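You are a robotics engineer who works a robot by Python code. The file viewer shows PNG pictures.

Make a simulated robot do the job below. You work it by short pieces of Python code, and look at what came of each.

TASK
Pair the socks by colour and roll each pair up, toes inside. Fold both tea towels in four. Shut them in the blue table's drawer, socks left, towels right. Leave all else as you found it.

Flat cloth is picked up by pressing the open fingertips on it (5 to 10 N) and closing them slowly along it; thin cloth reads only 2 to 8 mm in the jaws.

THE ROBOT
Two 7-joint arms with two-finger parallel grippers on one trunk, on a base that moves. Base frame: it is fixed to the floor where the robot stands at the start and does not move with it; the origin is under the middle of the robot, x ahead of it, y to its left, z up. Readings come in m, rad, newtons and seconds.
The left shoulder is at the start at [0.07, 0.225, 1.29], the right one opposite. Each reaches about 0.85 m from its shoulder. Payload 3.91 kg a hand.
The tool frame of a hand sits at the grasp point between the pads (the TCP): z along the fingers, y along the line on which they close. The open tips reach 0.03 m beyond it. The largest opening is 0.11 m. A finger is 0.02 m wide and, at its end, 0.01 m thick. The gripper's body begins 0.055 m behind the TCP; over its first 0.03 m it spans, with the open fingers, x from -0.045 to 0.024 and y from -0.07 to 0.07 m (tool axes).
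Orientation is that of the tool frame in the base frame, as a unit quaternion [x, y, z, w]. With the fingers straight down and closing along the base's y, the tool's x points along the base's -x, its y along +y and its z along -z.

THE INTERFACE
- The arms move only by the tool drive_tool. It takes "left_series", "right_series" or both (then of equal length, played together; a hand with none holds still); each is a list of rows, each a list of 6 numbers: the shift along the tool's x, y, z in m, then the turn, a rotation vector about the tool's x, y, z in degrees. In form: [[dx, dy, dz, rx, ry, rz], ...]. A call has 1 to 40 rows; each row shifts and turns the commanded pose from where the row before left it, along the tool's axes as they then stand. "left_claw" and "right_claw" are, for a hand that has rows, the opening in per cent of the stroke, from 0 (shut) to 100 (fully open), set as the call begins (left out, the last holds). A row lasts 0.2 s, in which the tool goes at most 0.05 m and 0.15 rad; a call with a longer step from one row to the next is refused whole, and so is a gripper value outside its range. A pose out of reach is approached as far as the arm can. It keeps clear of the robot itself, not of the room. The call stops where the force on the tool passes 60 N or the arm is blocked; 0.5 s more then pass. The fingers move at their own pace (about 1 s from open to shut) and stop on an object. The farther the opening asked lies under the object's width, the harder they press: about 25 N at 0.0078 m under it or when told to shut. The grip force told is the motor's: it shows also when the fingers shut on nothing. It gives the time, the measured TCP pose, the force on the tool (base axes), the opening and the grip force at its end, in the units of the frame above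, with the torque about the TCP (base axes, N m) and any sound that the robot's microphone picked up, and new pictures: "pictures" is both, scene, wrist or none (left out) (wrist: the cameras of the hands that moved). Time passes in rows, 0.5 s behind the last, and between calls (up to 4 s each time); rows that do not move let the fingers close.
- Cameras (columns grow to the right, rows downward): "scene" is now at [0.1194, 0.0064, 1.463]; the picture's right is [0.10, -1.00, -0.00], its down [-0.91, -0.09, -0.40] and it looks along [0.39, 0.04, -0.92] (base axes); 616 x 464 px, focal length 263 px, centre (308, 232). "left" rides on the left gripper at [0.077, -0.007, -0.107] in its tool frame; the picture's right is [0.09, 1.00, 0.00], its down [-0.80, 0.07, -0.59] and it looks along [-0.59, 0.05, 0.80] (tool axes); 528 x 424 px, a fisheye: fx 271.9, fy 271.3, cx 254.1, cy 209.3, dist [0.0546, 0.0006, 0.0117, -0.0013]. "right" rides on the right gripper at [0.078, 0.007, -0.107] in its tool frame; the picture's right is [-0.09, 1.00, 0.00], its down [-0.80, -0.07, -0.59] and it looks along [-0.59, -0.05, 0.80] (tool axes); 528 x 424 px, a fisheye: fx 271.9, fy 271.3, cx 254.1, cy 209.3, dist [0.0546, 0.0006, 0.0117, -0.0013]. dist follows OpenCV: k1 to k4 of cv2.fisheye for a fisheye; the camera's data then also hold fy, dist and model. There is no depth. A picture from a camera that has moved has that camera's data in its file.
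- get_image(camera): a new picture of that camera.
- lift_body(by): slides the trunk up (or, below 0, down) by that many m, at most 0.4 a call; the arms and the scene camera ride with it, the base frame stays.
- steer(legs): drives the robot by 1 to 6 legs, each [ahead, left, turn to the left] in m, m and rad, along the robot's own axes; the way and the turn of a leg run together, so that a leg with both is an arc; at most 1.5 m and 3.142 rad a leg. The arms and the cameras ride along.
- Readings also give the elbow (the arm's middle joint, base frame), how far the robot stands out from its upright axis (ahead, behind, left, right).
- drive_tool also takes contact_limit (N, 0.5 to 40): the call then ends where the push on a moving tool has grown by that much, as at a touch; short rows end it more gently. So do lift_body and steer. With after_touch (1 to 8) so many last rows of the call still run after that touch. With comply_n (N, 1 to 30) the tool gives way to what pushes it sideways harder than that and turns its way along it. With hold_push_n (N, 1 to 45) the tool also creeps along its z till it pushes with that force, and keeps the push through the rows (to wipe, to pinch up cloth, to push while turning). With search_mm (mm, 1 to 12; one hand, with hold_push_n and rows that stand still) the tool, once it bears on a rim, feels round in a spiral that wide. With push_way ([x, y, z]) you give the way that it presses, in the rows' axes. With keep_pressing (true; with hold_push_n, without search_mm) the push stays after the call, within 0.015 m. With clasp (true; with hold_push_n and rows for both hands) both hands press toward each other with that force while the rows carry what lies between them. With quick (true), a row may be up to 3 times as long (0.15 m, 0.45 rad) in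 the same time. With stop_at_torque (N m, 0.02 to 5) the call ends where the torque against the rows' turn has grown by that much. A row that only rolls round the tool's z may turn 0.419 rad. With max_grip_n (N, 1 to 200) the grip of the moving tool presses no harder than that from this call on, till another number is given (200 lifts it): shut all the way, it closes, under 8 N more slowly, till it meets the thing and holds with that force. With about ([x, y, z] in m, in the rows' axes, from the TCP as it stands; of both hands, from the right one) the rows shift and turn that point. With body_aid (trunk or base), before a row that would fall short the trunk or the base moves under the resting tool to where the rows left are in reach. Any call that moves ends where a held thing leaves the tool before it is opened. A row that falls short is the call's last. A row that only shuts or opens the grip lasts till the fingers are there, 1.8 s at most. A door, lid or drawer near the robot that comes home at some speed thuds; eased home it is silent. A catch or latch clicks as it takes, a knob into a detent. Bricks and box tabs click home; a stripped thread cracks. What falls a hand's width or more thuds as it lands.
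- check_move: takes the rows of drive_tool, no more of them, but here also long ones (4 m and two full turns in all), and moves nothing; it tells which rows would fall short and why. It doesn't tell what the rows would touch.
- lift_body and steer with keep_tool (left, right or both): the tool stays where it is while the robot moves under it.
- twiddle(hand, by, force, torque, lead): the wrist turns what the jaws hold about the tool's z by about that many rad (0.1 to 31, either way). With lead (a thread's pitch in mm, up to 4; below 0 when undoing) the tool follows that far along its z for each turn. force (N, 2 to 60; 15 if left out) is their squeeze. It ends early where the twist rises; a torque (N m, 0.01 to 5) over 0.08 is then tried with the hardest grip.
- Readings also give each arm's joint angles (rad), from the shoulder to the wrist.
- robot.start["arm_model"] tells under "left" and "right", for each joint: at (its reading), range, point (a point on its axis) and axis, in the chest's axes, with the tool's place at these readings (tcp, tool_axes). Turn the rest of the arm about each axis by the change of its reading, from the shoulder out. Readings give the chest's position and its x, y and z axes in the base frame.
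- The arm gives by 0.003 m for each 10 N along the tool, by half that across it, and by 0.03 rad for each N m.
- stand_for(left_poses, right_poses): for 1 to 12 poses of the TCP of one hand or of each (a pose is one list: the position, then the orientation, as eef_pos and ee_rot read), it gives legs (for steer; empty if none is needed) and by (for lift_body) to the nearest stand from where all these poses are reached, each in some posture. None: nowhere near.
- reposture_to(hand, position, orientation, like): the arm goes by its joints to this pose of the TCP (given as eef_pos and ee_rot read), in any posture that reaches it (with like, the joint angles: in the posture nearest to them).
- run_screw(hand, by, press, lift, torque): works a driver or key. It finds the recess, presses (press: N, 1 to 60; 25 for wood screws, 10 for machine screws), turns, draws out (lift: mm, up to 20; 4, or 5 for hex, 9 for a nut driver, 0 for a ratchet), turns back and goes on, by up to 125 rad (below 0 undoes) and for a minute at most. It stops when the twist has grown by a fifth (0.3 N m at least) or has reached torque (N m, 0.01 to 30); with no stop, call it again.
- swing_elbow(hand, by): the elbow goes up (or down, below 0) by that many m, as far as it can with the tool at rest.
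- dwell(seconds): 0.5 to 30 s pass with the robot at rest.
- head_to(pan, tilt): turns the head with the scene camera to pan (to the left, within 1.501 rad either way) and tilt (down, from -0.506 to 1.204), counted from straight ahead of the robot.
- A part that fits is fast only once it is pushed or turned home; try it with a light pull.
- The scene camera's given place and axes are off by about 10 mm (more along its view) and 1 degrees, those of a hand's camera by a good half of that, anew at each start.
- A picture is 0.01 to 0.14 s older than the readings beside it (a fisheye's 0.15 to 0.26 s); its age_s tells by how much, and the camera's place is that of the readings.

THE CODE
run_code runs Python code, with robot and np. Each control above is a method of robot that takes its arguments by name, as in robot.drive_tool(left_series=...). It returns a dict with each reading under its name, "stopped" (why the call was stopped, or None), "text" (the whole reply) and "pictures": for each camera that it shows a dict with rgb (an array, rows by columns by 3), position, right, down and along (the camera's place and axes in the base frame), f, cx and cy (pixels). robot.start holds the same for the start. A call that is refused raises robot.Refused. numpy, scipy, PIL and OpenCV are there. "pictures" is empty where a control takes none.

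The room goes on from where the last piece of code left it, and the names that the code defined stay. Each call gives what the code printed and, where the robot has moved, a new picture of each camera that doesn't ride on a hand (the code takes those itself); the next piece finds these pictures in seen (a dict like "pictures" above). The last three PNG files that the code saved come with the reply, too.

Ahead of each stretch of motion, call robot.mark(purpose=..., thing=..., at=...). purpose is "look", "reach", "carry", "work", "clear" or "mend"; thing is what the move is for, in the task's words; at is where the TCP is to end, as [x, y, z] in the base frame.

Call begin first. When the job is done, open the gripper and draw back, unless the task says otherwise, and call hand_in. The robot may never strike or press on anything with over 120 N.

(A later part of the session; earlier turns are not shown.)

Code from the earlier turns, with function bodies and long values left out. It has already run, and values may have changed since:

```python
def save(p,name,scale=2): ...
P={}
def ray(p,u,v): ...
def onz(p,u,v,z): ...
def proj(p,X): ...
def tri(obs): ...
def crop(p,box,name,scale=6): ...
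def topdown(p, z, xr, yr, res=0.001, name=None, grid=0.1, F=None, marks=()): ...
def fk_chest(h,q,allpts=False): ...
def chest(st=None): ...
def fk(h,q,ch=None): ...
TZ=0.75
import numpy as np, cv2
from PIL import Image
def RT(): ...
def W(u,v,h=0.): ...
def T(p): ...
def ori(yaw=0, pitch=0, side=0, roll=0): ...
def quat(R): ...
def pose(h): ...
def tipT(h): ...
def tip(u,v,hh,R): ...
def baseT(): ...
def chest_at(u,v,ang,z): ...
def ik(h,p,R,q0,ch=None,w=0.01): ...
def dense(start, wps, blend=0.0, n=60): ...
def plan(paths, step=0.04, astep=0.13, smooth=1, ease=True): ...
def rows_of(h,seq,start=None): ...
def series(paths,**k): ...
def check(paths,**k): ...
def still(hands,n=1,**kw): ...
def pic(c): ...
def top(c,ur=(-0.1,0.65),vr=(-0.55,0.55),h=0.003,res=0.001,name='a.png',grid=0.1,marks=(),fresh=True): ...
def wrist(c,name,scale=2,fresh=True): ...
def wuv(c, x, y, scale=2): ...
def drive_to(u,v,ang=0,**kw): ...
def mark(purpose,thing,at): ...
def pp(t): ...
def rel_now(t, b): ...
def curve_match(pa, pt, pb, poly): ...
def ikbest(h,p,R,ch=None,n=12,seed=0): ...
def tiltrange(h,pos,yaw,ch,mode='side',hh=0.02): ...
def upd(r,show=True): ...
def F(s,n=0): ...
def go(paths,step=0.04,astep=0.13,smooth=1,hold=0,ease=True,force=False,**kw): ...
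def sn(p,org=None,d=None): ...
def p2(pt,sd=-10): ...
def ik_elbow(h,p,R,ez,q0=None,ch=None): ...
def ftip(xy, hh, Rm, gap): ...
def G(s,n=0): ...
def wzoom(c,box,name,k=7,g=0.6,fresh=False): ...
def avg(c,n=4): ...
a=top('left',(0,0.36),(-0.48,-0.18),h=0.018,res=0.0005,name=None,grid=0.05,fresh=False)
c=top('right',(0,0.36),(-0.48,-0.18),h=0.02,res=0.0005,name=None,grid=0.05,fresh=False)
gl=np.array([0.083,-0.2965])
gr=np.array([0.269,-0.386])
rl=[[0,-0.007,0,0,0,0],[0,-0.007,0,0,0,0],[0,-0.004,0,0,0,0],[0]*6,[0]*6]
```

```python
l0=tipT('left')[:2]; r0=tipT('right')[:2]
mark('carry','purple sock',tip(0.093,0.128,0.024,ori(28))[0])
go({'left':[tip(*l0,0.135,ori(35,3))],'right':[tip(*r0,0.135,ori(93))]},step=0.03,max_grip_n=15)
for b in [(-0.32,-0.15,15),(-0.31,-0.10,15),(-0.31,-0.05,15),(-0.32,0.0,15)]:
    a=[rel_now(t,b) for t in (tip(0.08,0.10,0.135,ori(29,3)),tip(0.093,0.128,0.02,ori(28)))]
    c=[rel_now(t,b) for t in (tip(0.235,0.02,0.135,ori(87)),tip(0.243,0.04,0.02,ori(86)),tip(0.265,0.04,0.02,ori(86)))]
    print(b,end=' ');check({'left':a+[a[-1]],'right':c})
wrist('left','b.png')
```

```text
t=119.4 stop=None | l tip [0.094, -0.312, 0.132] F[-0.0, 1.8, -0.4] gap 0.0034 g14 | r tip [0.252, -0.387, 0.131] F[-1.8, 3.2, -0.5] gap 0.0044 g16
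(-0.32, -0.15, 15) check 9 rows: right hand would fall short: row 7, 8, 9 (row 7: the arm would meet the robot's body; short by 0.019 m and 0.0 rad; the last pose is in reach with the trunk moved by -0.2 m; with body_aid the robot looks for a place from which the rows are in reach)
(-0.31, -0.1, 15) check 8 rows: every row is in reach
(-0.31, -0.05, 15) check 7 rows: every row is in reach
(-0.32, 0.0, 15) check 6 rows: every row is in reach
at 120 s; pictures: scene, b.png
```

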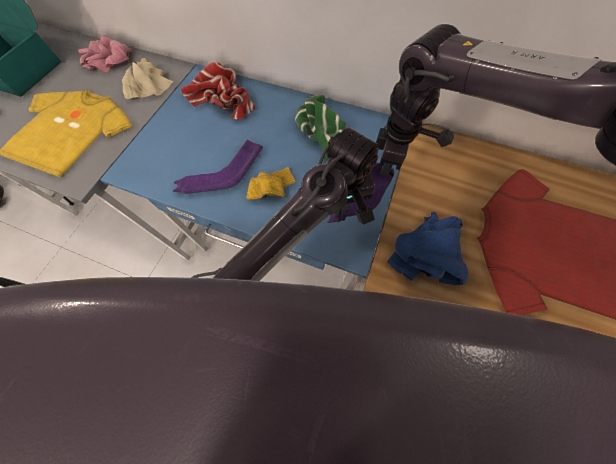

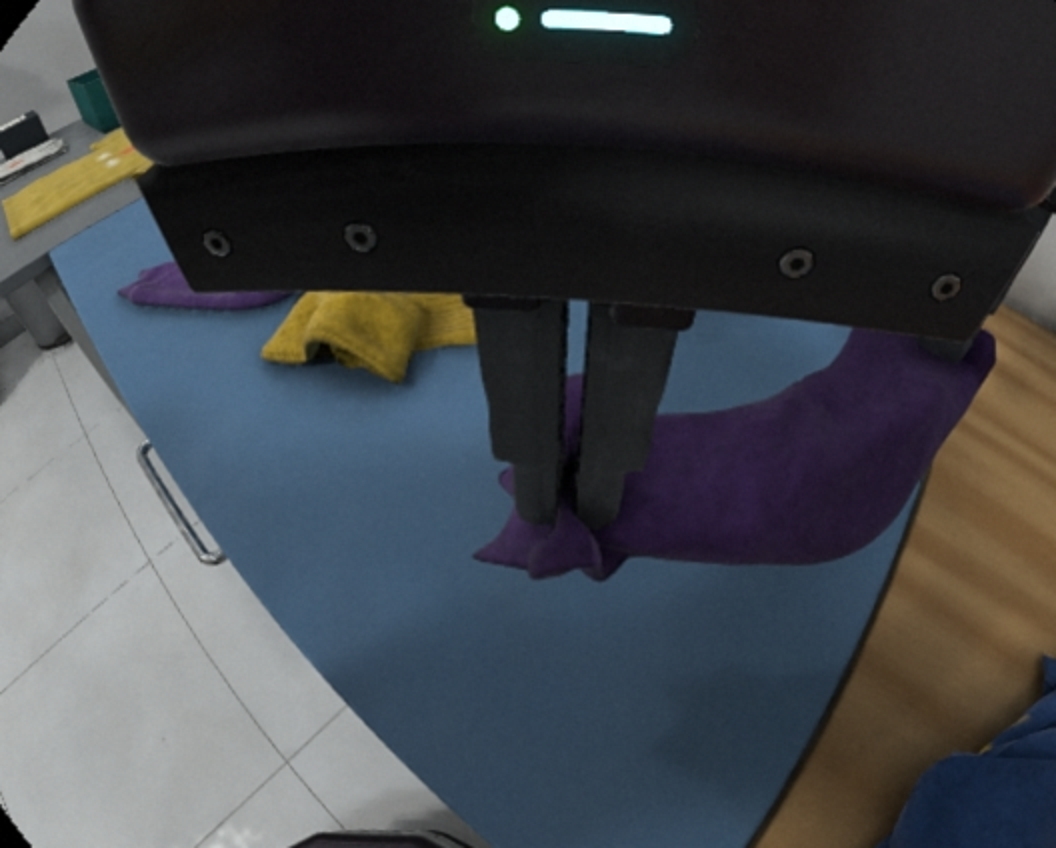

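```python
drive_to(-0.31,-0.10,15)
go({'left':[tip(0.078,0.102,0.13,ori(30,3))],'right':[tip(0.232,0.02,0.13,ori(87))]},step=0.035)
pic('left');pic('right')
a=top('left',(0,0.36),(-0.05,0.25),h=0.018,res=0.0005,name=None,grid=0.05,fresh=False);c=top('right',(0,0.36),(-0.05,0.25),h=0.02,res=0.0005,name=None,grid=0.05,fresh=False)
Image.fromarray((255*(np.hstack([a,c])/255.)**0.6).astype(np.uint8)).save('a.png')
wrist('left','b.png'); wrist('right','c.png')
```

```text
t=122.6 stop=None | l tip [0.116, -0.024, 0.131] F[-0.4, 1.9, -2.8] gap 0.0034 g13 | r tip [0.272, -0.101, 0.131] F[-0.0, 2.7, 0.2] gap 0.0044 g15
base [-0.3055 -0.1017 14.7672]
t=124.9 stop=None | l tip [0.078, 0.101, 0.129] F[0.7, 4.2, -0.6] gap 0.0034 g14 | r tip [0.232, 0.02, 0.13] F[-0.6, 2.8, 2.8] gap 0.0044 g15
at 125 s; pictures: scene, a.png, b.png, c.png
```

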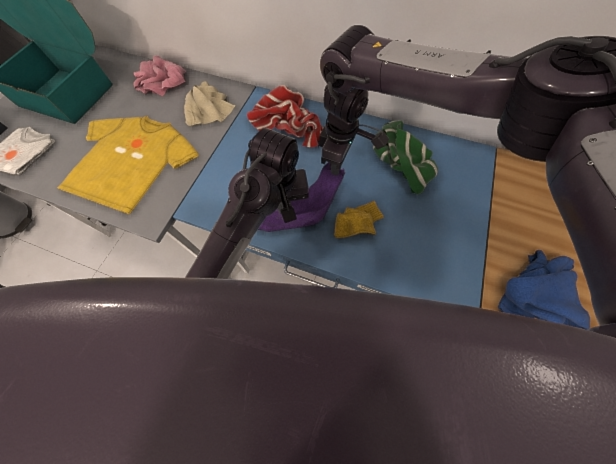

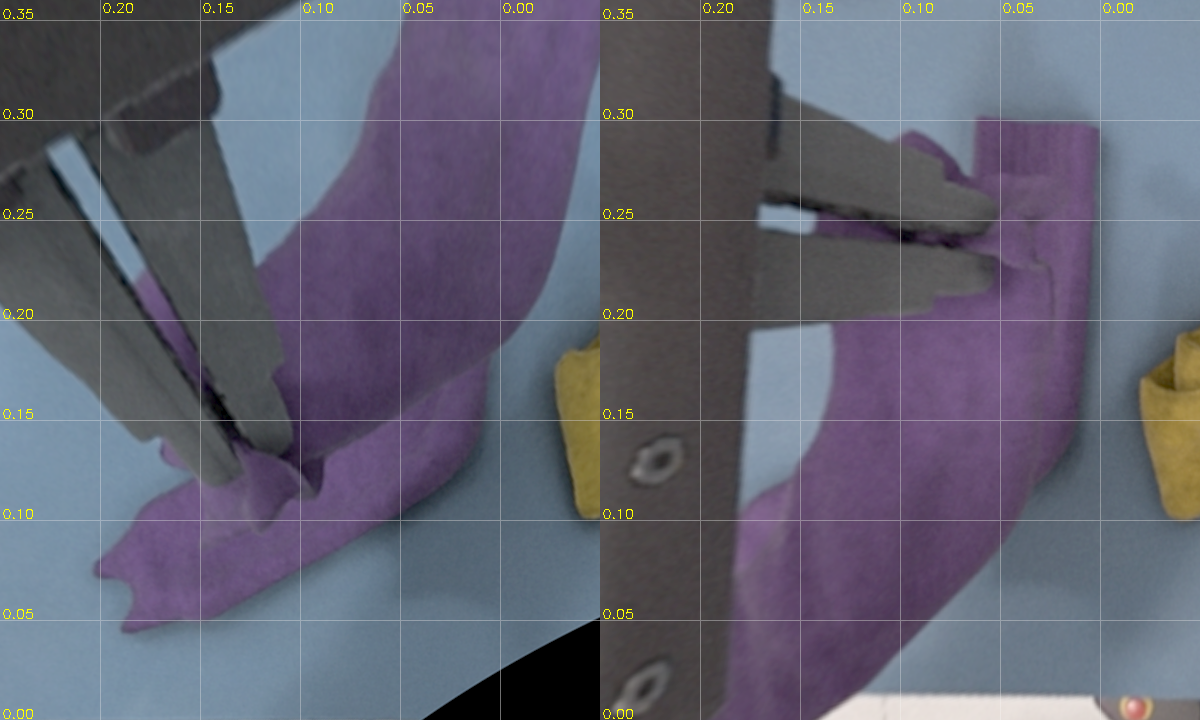

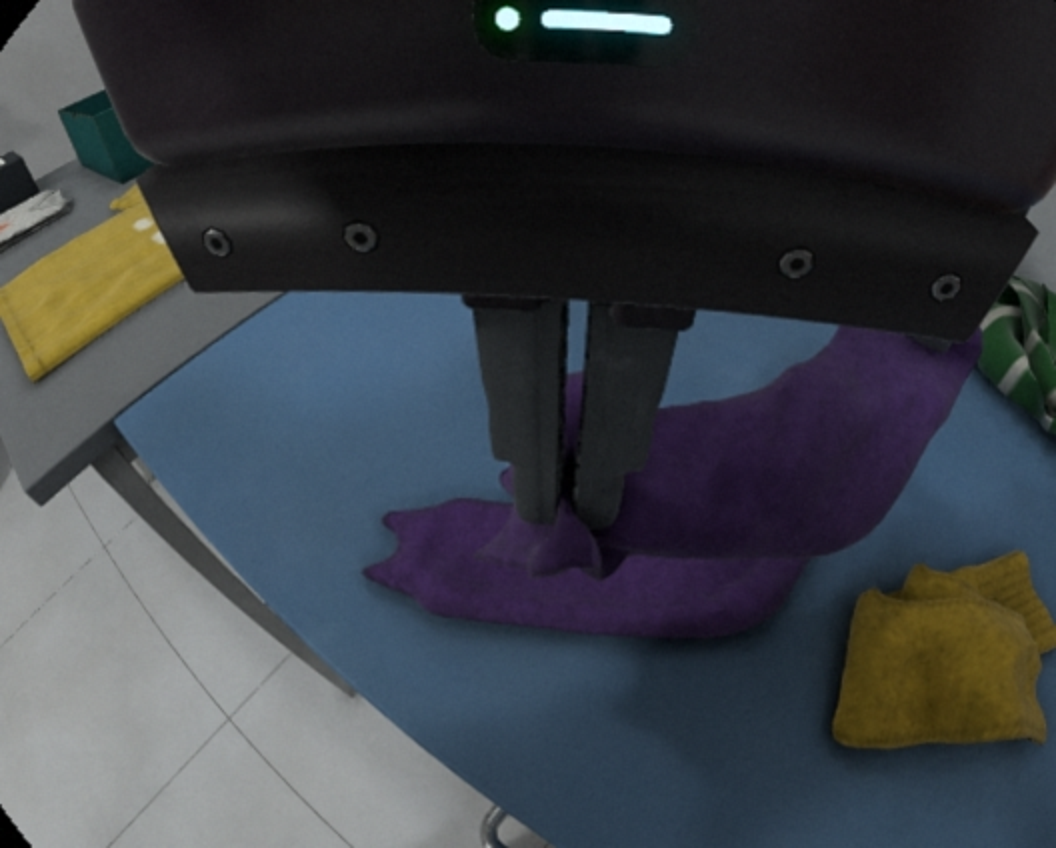

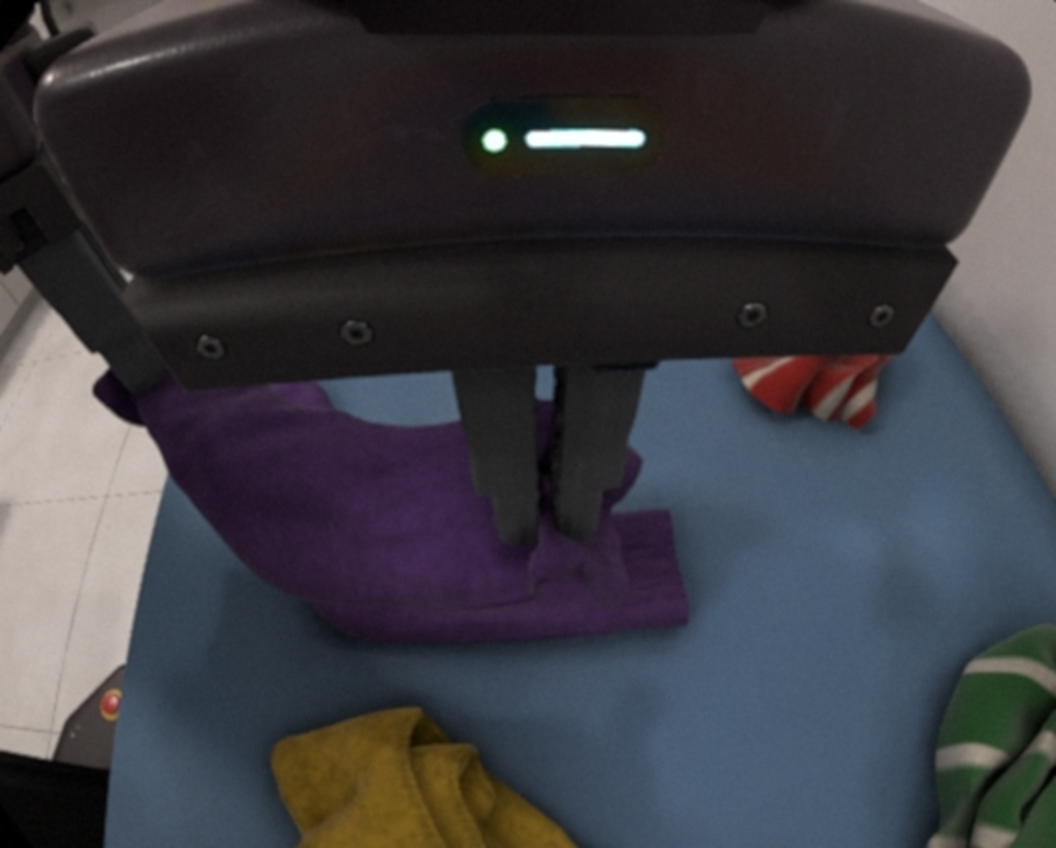

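```python
fd=np.array([0.47,-0.883]); toe=np.array([0.060,0.196]); el=F(0.069); er=np.array([0.239,0.036])
l0=tipT('left')[:2]; r0=tipT('right')[:2]
mark('carry','purple sock',tip(*el,0.018,ori(28))[0])
go({'left':[tip(*(l0*0.5+el*0.5),0.085,ori(29,2)),tip(*(el-0.004*fd),0.05,ori(28)),tip(*el,0.018,ori(28))],
    'right':[tip(*(r0*0.5+er*0.5),0.085,ori(86)),tip(*(er+[0.004,0]),0.05,ori(86)),tip(*er,0.018,ori(86))]},step=0.018)
wrist('left','a.png')
mark('clear','purple sock',tip(*F(0.03),0.07,ori(28))[0])
go({'left':[tip(*(el-0.02*fd),0.0165,ori(28))],'right':[tip(*(er+[0.02,-0.001]),0.0165,ori(86))]},step=0.007,left_claw=42,right_claw=42,max_grip_n=200)
go({'left':[tip(*F(0.046),0.04,ori(28)),tip(*F(0.03),0.06,ori(28,3,-3))],'right':[tip(*(er+[0.02,-0.003]),0.05,ori(86)),tip(0.24,-0.02,0.10,ori(80))]},step=0.03)
wrist('left','b.png'); wrist('right','c.png')
```

```text
t=127.8 stop=None | l tip [0.092, 0.135, 0.018] F[-0.4, 2.5, -0.3] gap 0.0034 g13 | r tip [0.24, 0.035, 0.018] F[-0.2, 1.4, -0.1] gap 0.0044 g16
t=131.1 stop=None | l tip [0.083, 0.153, 0.016] F[0.7, 2.2, 0.9] gap 0.0463 g0 | r tip [0.258, 0.035, 0.016] F[-1.1, 0.8, 0.6] gap 0.0465 g0
t=134.2 stop=None | l tip [0.074, 0.169, 0.06] F[-0.6, 2.1, -1.5] gap 0.0463 g0 | r tip [0.241, -0.019, 0.101] F[-0.7, 0.4, 0.3] gap 0.0465 g0
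at 134 s; pictures: scene, a.png, b.png, c.png
```

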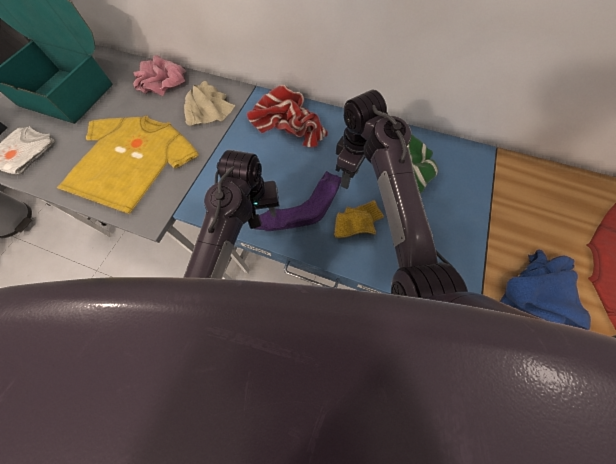

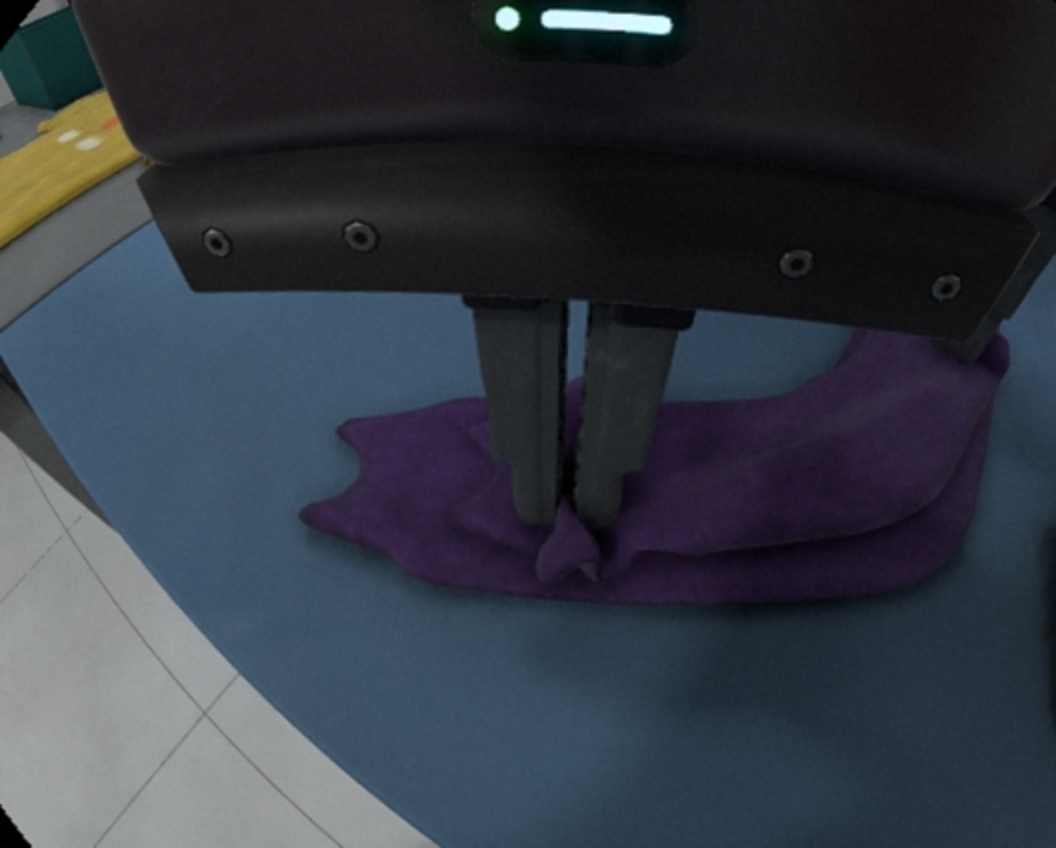

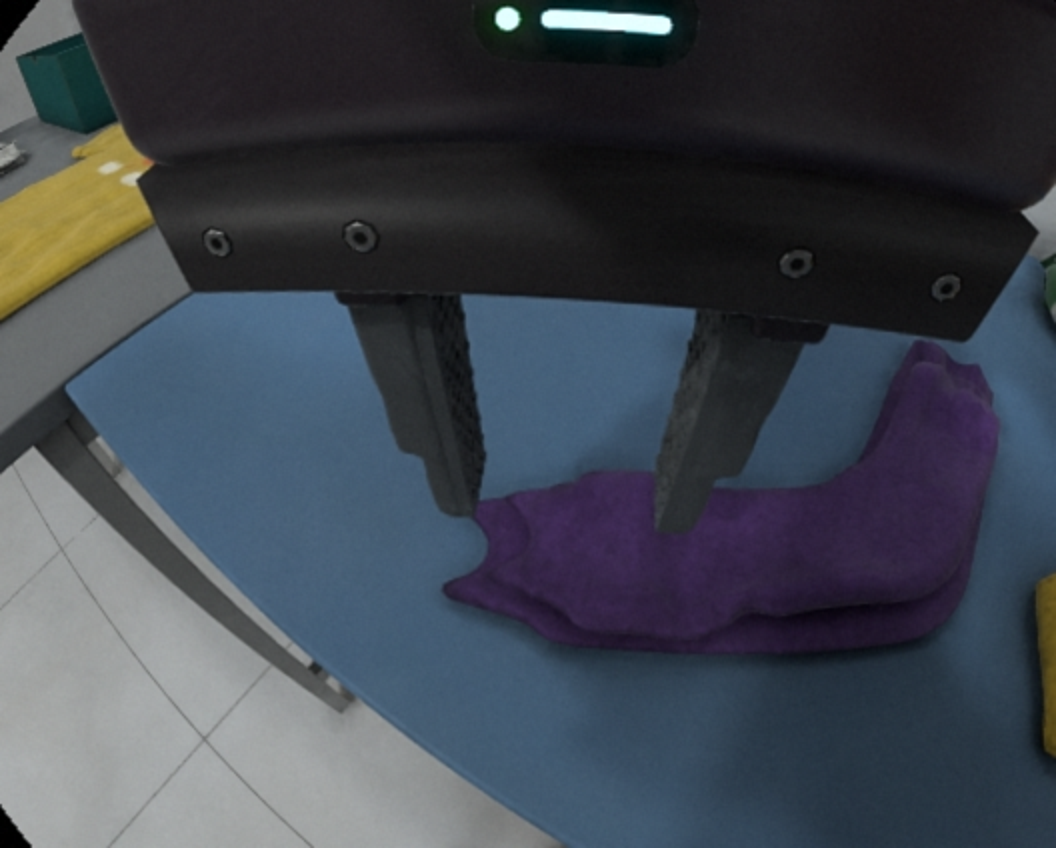

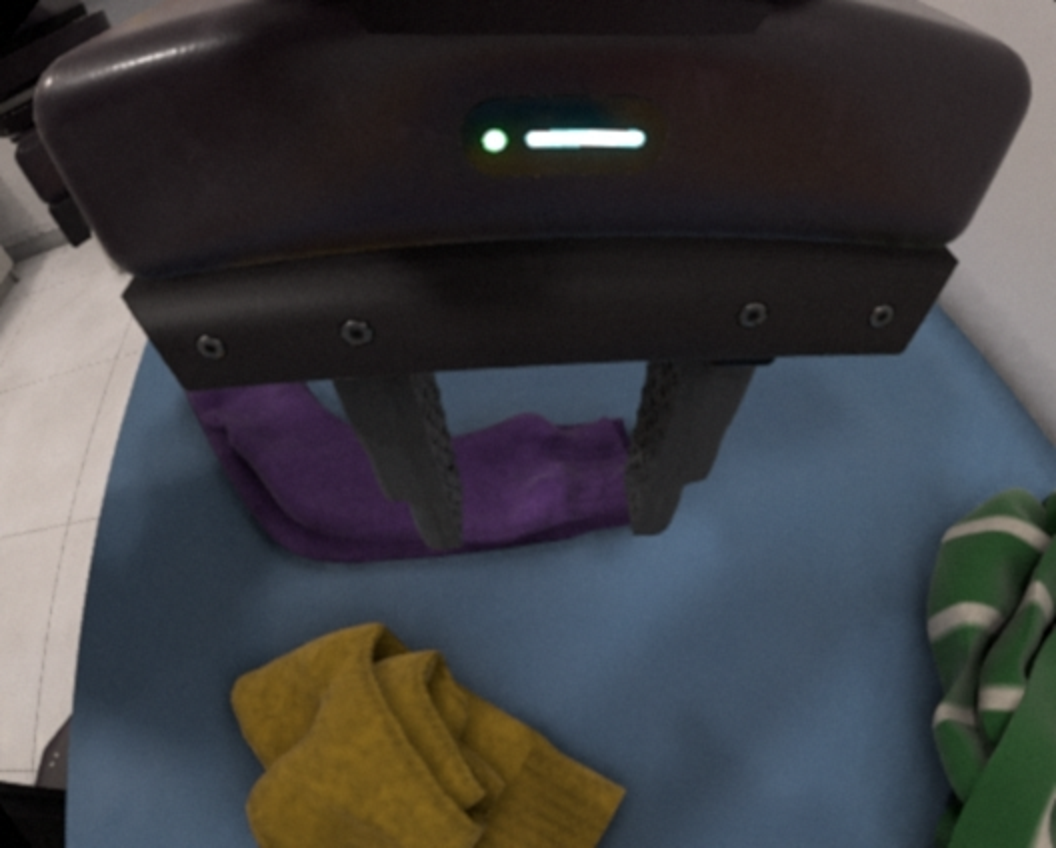

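```python
avg('right',4); wzoom('right',(210,590,650,848),'c.png',k=5,g=1.0)
L=P['left']
for nm,a,h in [('low toe near',(443,590),0.015),('low notch',(487,548),0.015),('up toe near',(484,572),0.022),('up toe far',(506,496),0.022),('up notch',(530,535),0.022),('near edge',(700,653),0.013),('far edge',(760,488),0.028),('inner corner',(840,480),0.028),('heel',(940,625),0.013)]:
    X=T(onz(L,*wuv('left',*a),TZ+h)); print(nm,X,sn(X))
for s_ in (0.07,0.135,0.165):
    check({'left':[tip(*F(0.04),0.02,ori(28)),tip(*F(s_),0.04,ori(28,0,36))],'right':[tip(0.18,-0.15,0.12,ori(60)),tip(0.15,-0.22,0.12,ori(45))]})
```

```text
low toe near [0.046  0.1899 0.015 ] [-0.0012 -0.0152]
low notch [0.0682 0.1871 0.015 ] [0.0117 0.0031]
up toe near [0.0576 0.1803 0.022 ] [ 0.0128 -0.0096]
up toe far [0.0869 0.1919 0.022 ] [0.0163 0.0218]
up notch [0.0784 0.1755 0.022 ] [0.0268 0.0066]
near edge [0.0761 0.1035 0.013 ] [ 0.0892 -0.0293]
far edge [0.1413 0.1112 0.028 ] [0.1131 0.032 ]
inner corner [0.1654 0.0815 0.028 ] [0.1507 0.0393]
heel [0.1353 0.0155 0.013 ] [ 0.1948 -0.0184]
check 10 rows: every row is in reach
check 10 rows: every row is in reach
check 10 rows: every row is in reach
at 134 s; pictures: scene, c.png
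```

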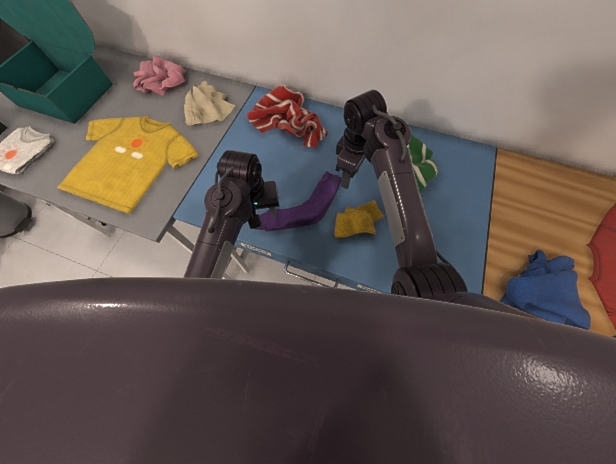

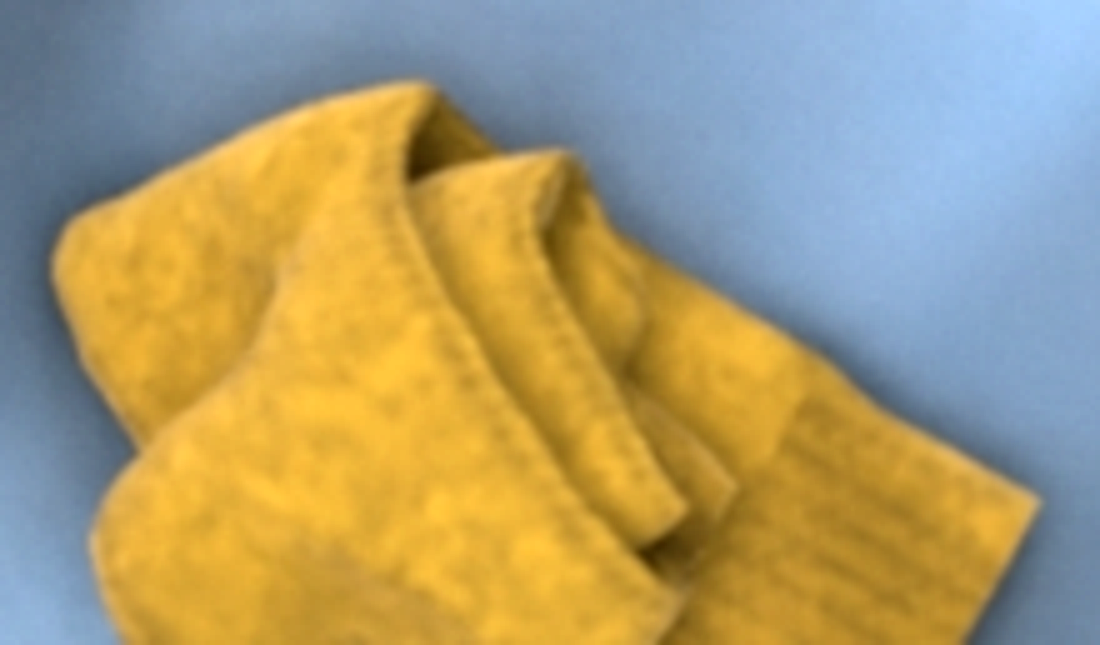

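```python
n0=0.004
mark('reach','purple socks',tip(*F(0.022,n0),0.013,ori(28,0,-3))[0])
go({'left':[tip(*F(0.023,n0),0.04,ori(28,1,-3)),tip(*F(0.022,n0),0.014,ori(28,0,-3))],'right':[tip(0.19,-0.13,0.12,ori(60)),tip(0.16,-0.20,0.12,ori(48))]},step=0.035,left_claw=39)
still(['left'],3,hold_push_n=7)
r=upd(robot.drive_tool(left_series=[[0,-0.007,0,0,0,0],[0,-0.007,0,0,0,0],[0,-0.004,0,0,0,0],[0]*6,[0]*6],left_claw=0,hold_push_n=7,max_grip_n=20,pictures='none'))
wrist('left','a.png')
mark('work','purple socks',tip(*F(0.075,n0),0.03,ori(28,0,36))[0])
go({'left':[tip(*F(0.048,n0),0.035,ori(28,0,14)),tip(*F(0.064,n0),0.04,ori(28,0,30)),tip(*F(0.074,n0),0.029,ori(28,0,37))]},step=0.018)
wrist('left','b.png'); wrist('right','c.png')
```

```text
t=136.4 stop=None | l tip [0.074, 0.178, 0.015] F[1.5, 3.3, 0.4] gap 0.0434 g1 | r tip [0.16, -0.202, 0.119] F[-0.8, 2.6, -0.5] gap 0.0465 g0
t=137.1 stop=None | l tip [0.074, 0.178, 0.013] F[0.2, 3.3, 6.9] gap 0.0434 g0 | r tip [0.159, -0.202, 0.119] F[-1.0, 1.9, -0.8] gap 0.0465 g0
    {'left_mean force': [-0.4, 3.1, 3.65], 'right_mean force': [-1.57, 1.4, -0.79]}
t=138.7 stop=None | l tip [0.084, 0.161, 0.013] F[0.5, 0.9, 5.7] gap 0.0047 g17 | r tip [0.16, -0.202, 0.119] F[-1.0, 2.0, -0.7] gap 0.0465 g0
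    {'left_mean force': [0.44, 1.83, 5.8], 'right_mean force': [-1.56, 1.43, -0.78]}
t=140.8 stop=None | l tip [0.097, 0.133, 0.025] F[-1.0, 3.0, -0.1] gap 0.0042 g25 | r tip [0.16, -0.202, 0.119] F[-1.1, 2.2, -0.1] gap 0.0465 g0
   !! left off by 0.0045 0.009
at 141 s; pictures: scene, a.png, b.png, c.png
```

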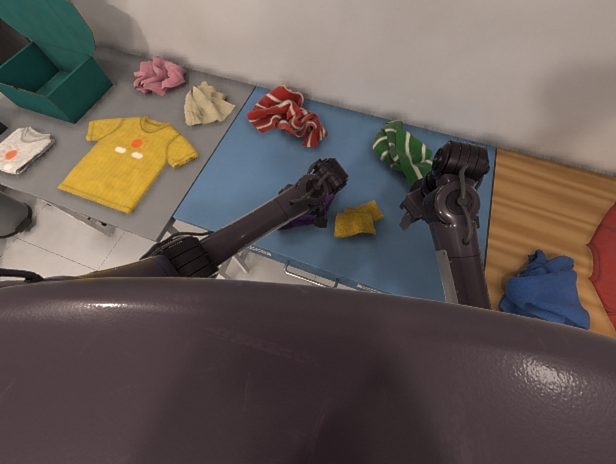

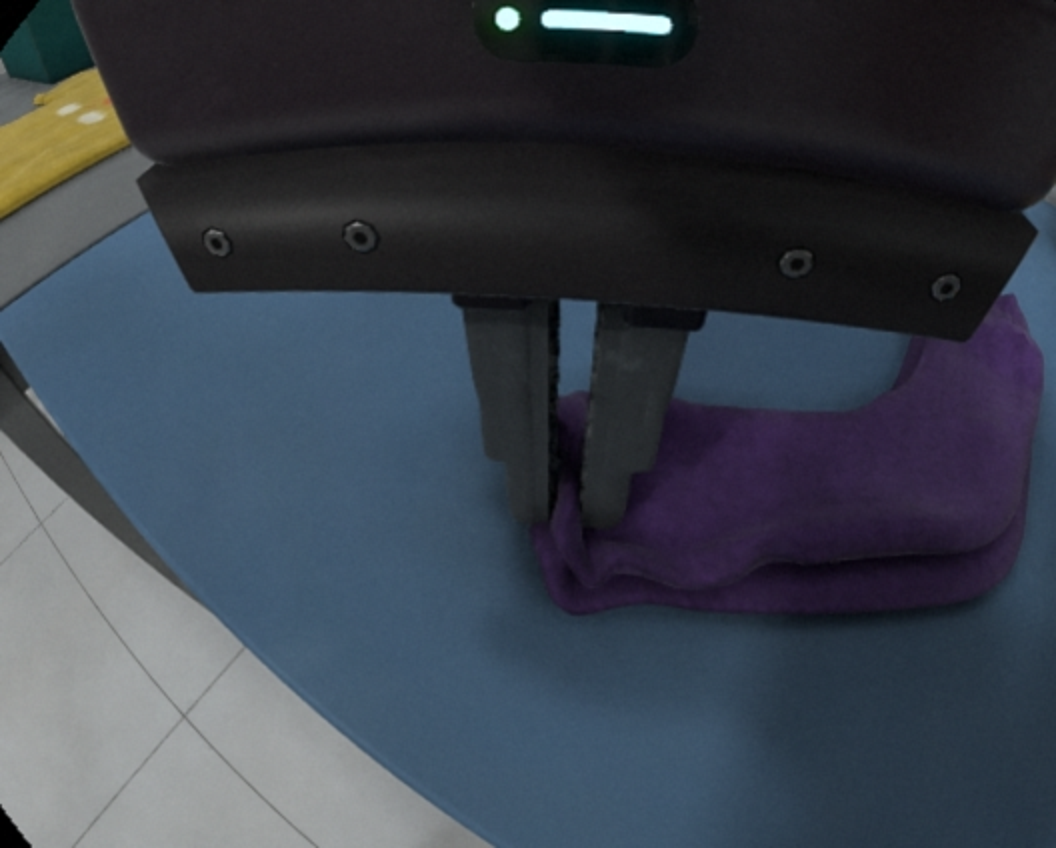

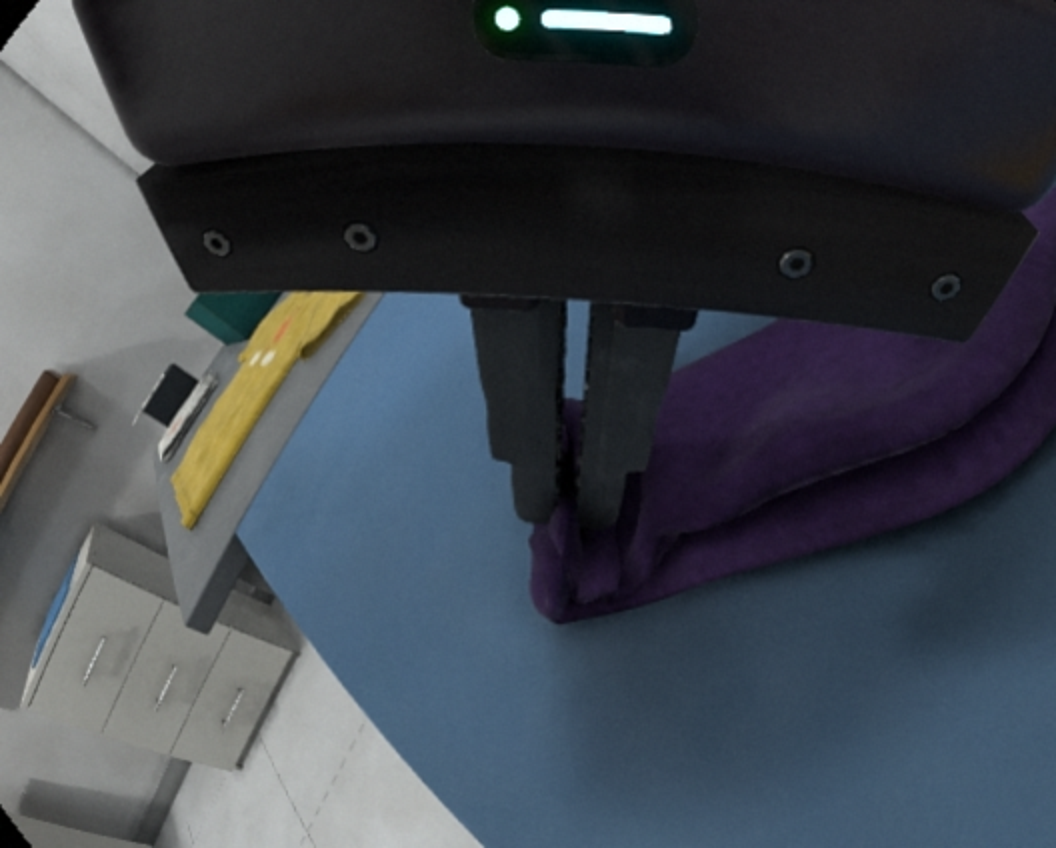

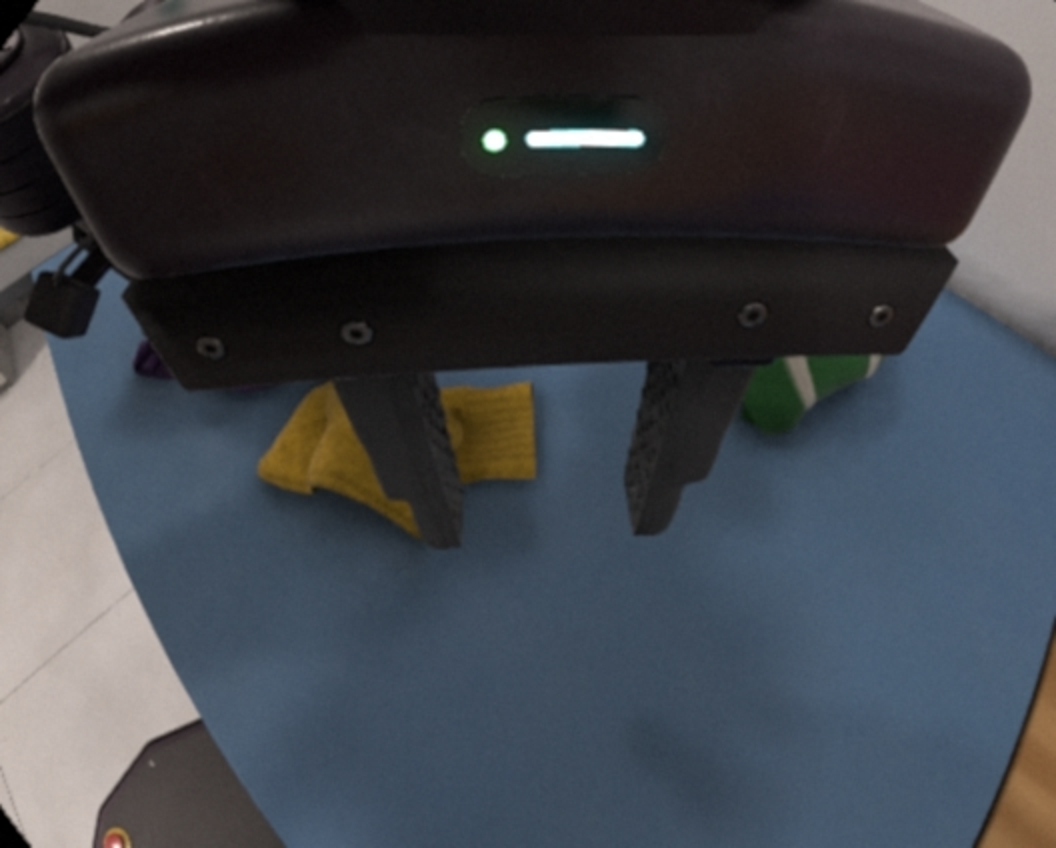

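```python
mark('work','purple socks',tip(*F(0.075,n0),0.07,ori(28,4,-5))[0])
still(['left'],1,left_claw=18,max_grip_n=200)
go({'left':[tip(*F(0.095,n0),0.036,ori(28,0,30)),tip(*F(0.118,n0),0.036,ori(28,0,20)),tip(*F(0.115,n0),0.06,ori(28,2,10)),tip(*F(0.075,n0),0.075,ori(28,5,-5))]},step=0.018)
avg('left',3);wrist('left','b.png',fresh=False);wzoom('left',(400,440,800,700),'c.png',k=5,g=0.9)
```

```text
t=141.7 stop=None | l tip [0.097, 0.133, 0.026] F[-1.6, 3.1, 3.5] gap 0.0195 g0 | r tip [0.16, -0.202, 0.119] F[-0.5, 2.3, 0.1] gap 0.0465 g0
    {'left_mean force': [-2.45, 2.58, 0.72], 'right_mean force': [-1.71, 1.78, -0.06]}
t=143.8 stop=None | l tip [0.098, 0.132, 0.073] F[0.6, 1.7, -0.1] gap 0.0203 g0 | r tip [0.16, -0.201, 0.119] F[-0.3, 3.2, -0.7] gap 0.0465 g0
at 144 s; pictures: scene, b.png, c.png
```

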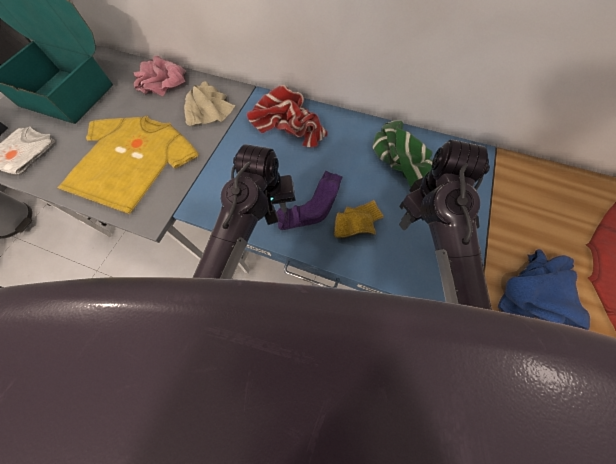

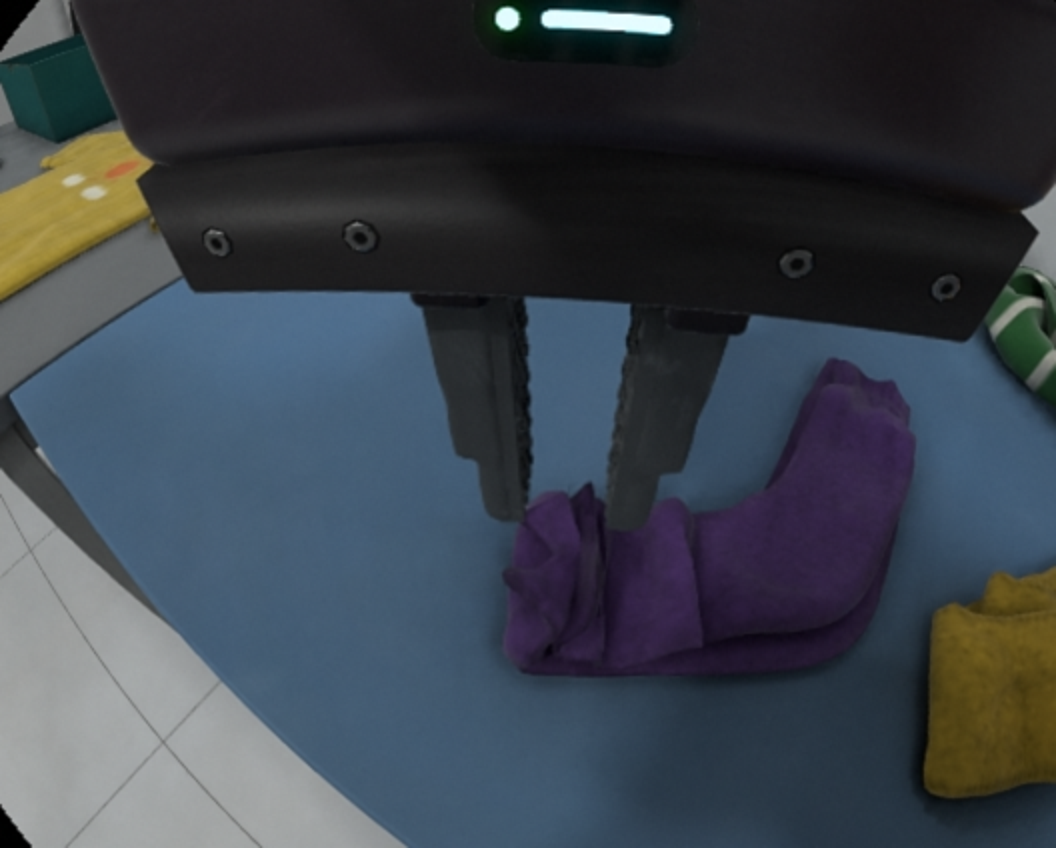

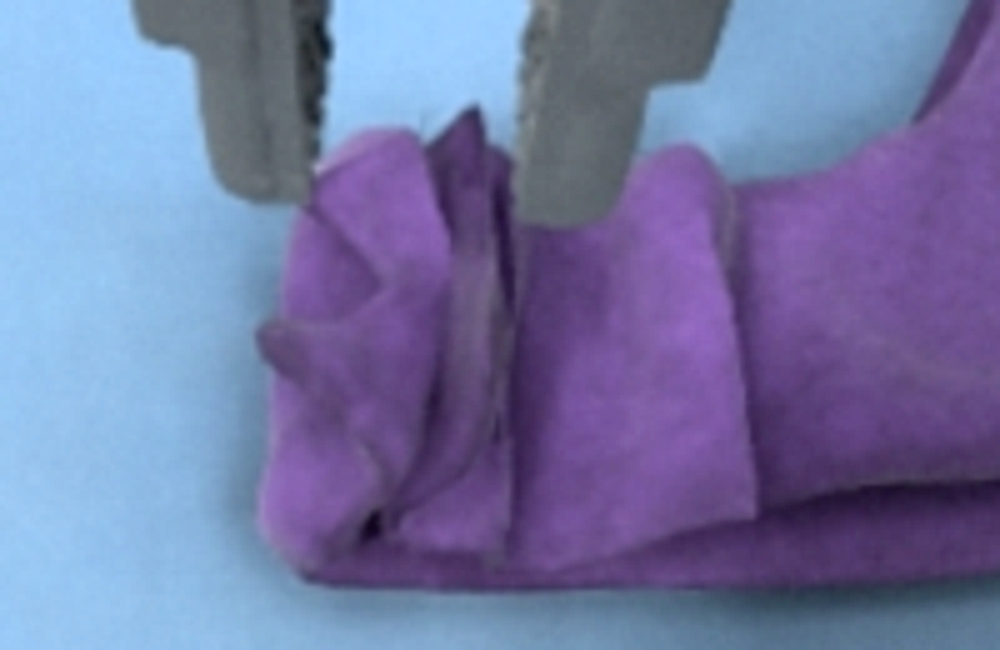

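```python
L=P['left']
for nm,a,h in [('fold near',(507,650),0.02),('fold mid',(511,560),0.022),('outer tip',(504,575),0.045),('outer hook',(578,560),0.035),('inner toe',(600,560),0.04),('inner bulge near',(602,655),0.025),('pleat near',(702,643),0.025),('pleat far',(688,505),0.03),('inner corner',(768,488),0.028),('heel',(850,645),0.013),('near edge',(650,675),0.012)]:
    X=T(onz(L,*wuv('left',*a),TZ+h)); print(nm,X,sn(X))
```

```text
fold near [0.0689 0.1222 0.02  ] [ 0.0693 -0.0268]
fold mid [0.0977 0.1403 0.022 ] [0.0669 0.0071]
outer tip [0.0819 0.1333 0.045 ] [ 0.0656 -0.0101]
outer hook [0.1054 0.118  0.035 ] [0.0902 0.0035]
inner toe [0.1071 0.1111 0.04  ] [0.0971 0.0017]
inner bulge near [0.0838 0.094  0.025 ] [ 0.1013 -0.0269]
pleat near [0.1066 0.0654 0.025 ] [ 0.1372 -0.0203]
pleat far [0.1539 0.0942 0.03  ] [0.134  0.0351]
inner corner [0.1847 0.0668 0.028 ] [0.1727 0.0494]
heel [0.1437 0.0054 0.013 ] [ 0.2076 -0.0157]
near edge [0.0913 0.0751 0.012 ] [ 0.1214 -0.0291]
at 144 s; pictures: none, as the robot has not moved
```

```python
n0=0.003; g=0.034
mark('work','purple socks',ftip(F(0.096,n0),0.02,ori(28,0,-12),g)[0])
go({'left':[ftip(F(0.052,n0),0.06,ori(28,6,-12),g),ftip(F(0.05,n0),0.035,ori(28,4,-12),g),ftip(F(0.088,n0),0.031,ori(28,2,-12),g),ftip(F(0.096,n0),0.0205,ori(28,0,-12),g)]},step=[0.03,0.02,0.012,0.01],left_claw=31,smooth=0)
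wrist('left','a.png');wzoom('left',(400,380,800,640),'c.png',k=5,g=0.9)
```

```text
Traceback (most recent call last):
  File "code59", line 4, in <module>
    go({'left':[ftip(F(0.052,n0),0.06,ori(28,6,-12),g),ftip(F(0.05,n0),0.035,ori(28,4,-12),g),ftip(F(0.088,n0),0.031,ori(28,2,-12),g),ftip(F(0.096,n0),0.0205,ori(28,0,-12),g)]},step=[0.03,0.02,0.012,0.01],left_claw=31,smooth=0)
    ~~^^^^^^^^^^^^^^^^^^^^^^^^^^^^^^^^^^^^^^^^^^^^^^^^^^^^^^^^^^^^^^^^^^^^^^^^^^^^^^^^^^^^^^^^^^^^^^^^^^^^^^^^^^^^^^^^^^^^^^^^^^^^^^^^^^^^^^^^^^^^^^^^^^^^^^^^^^^^^^^^^^^^^^^^^^^^^^^^^^^^^^^^^^^^^^^^^^^^^^^^^^^^^^^^^^^^^^^^^^^^^
  File "code22", line 7, in go
    if 'every row' not in r['text']: raise RuntimeError('not moved: '+r['text'])
                                     ^^^^^^^^^^^^^^^^^^^^^^^^^^^^^^^^^^^^^^^^^^^
RuntimeError: not moved: left hand would fall short: row 2, 3, 8, 9 (row 2: the arm would meet the robot's body; short by 0.004 m and 0.017 rad; another posture of the arm reaches the last pose; with body_aid the robot looks for a place from which the rows are in reach)
at 144 s; pictures: scene
```

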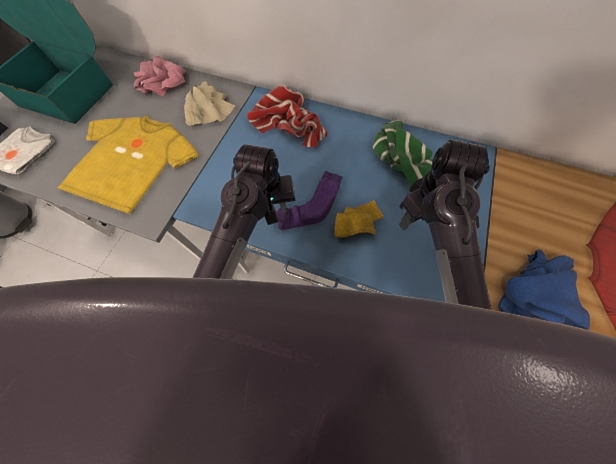

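```python
for e in (3,5,8):
    path={'left':[ftip(F(0.052,n0),0.06,ori(28,6+e,-12),g),ftip(F(0.05,n0),0.035,ori(28,4+e,-12),g),ftip(F(0.088,n0),0.031,ori(28,2+e,-12),g),ftip(F(0.096,n0),0.0205,ori(28,e,-12),g)]}
    if 'every row' in check(path,step=[0.03,0.02,0.012,0.01],smooth=0)['text']: break
print(e)
go(path,step=[0.03,0.02,0.012,0.01],left_claw=31,smooth=0)
wrist('left','a.png');wzoom('left',(400,380,800,640),'c.png',k=5,g=0.9)
```

```text
check 9 rows: every row is in reach
3
t=147.1 stop=None | l tip [0.1, 0.128, 0.018] F[-1.1, 1.2, 2.0] gap 0.0343 g0 | r tip [0.16, -0.201, 0.119] F[-0.5, 2.3, 0.3] gap 0.0465 g0
at 147 s; pictures: scene, a.png, c.png
```

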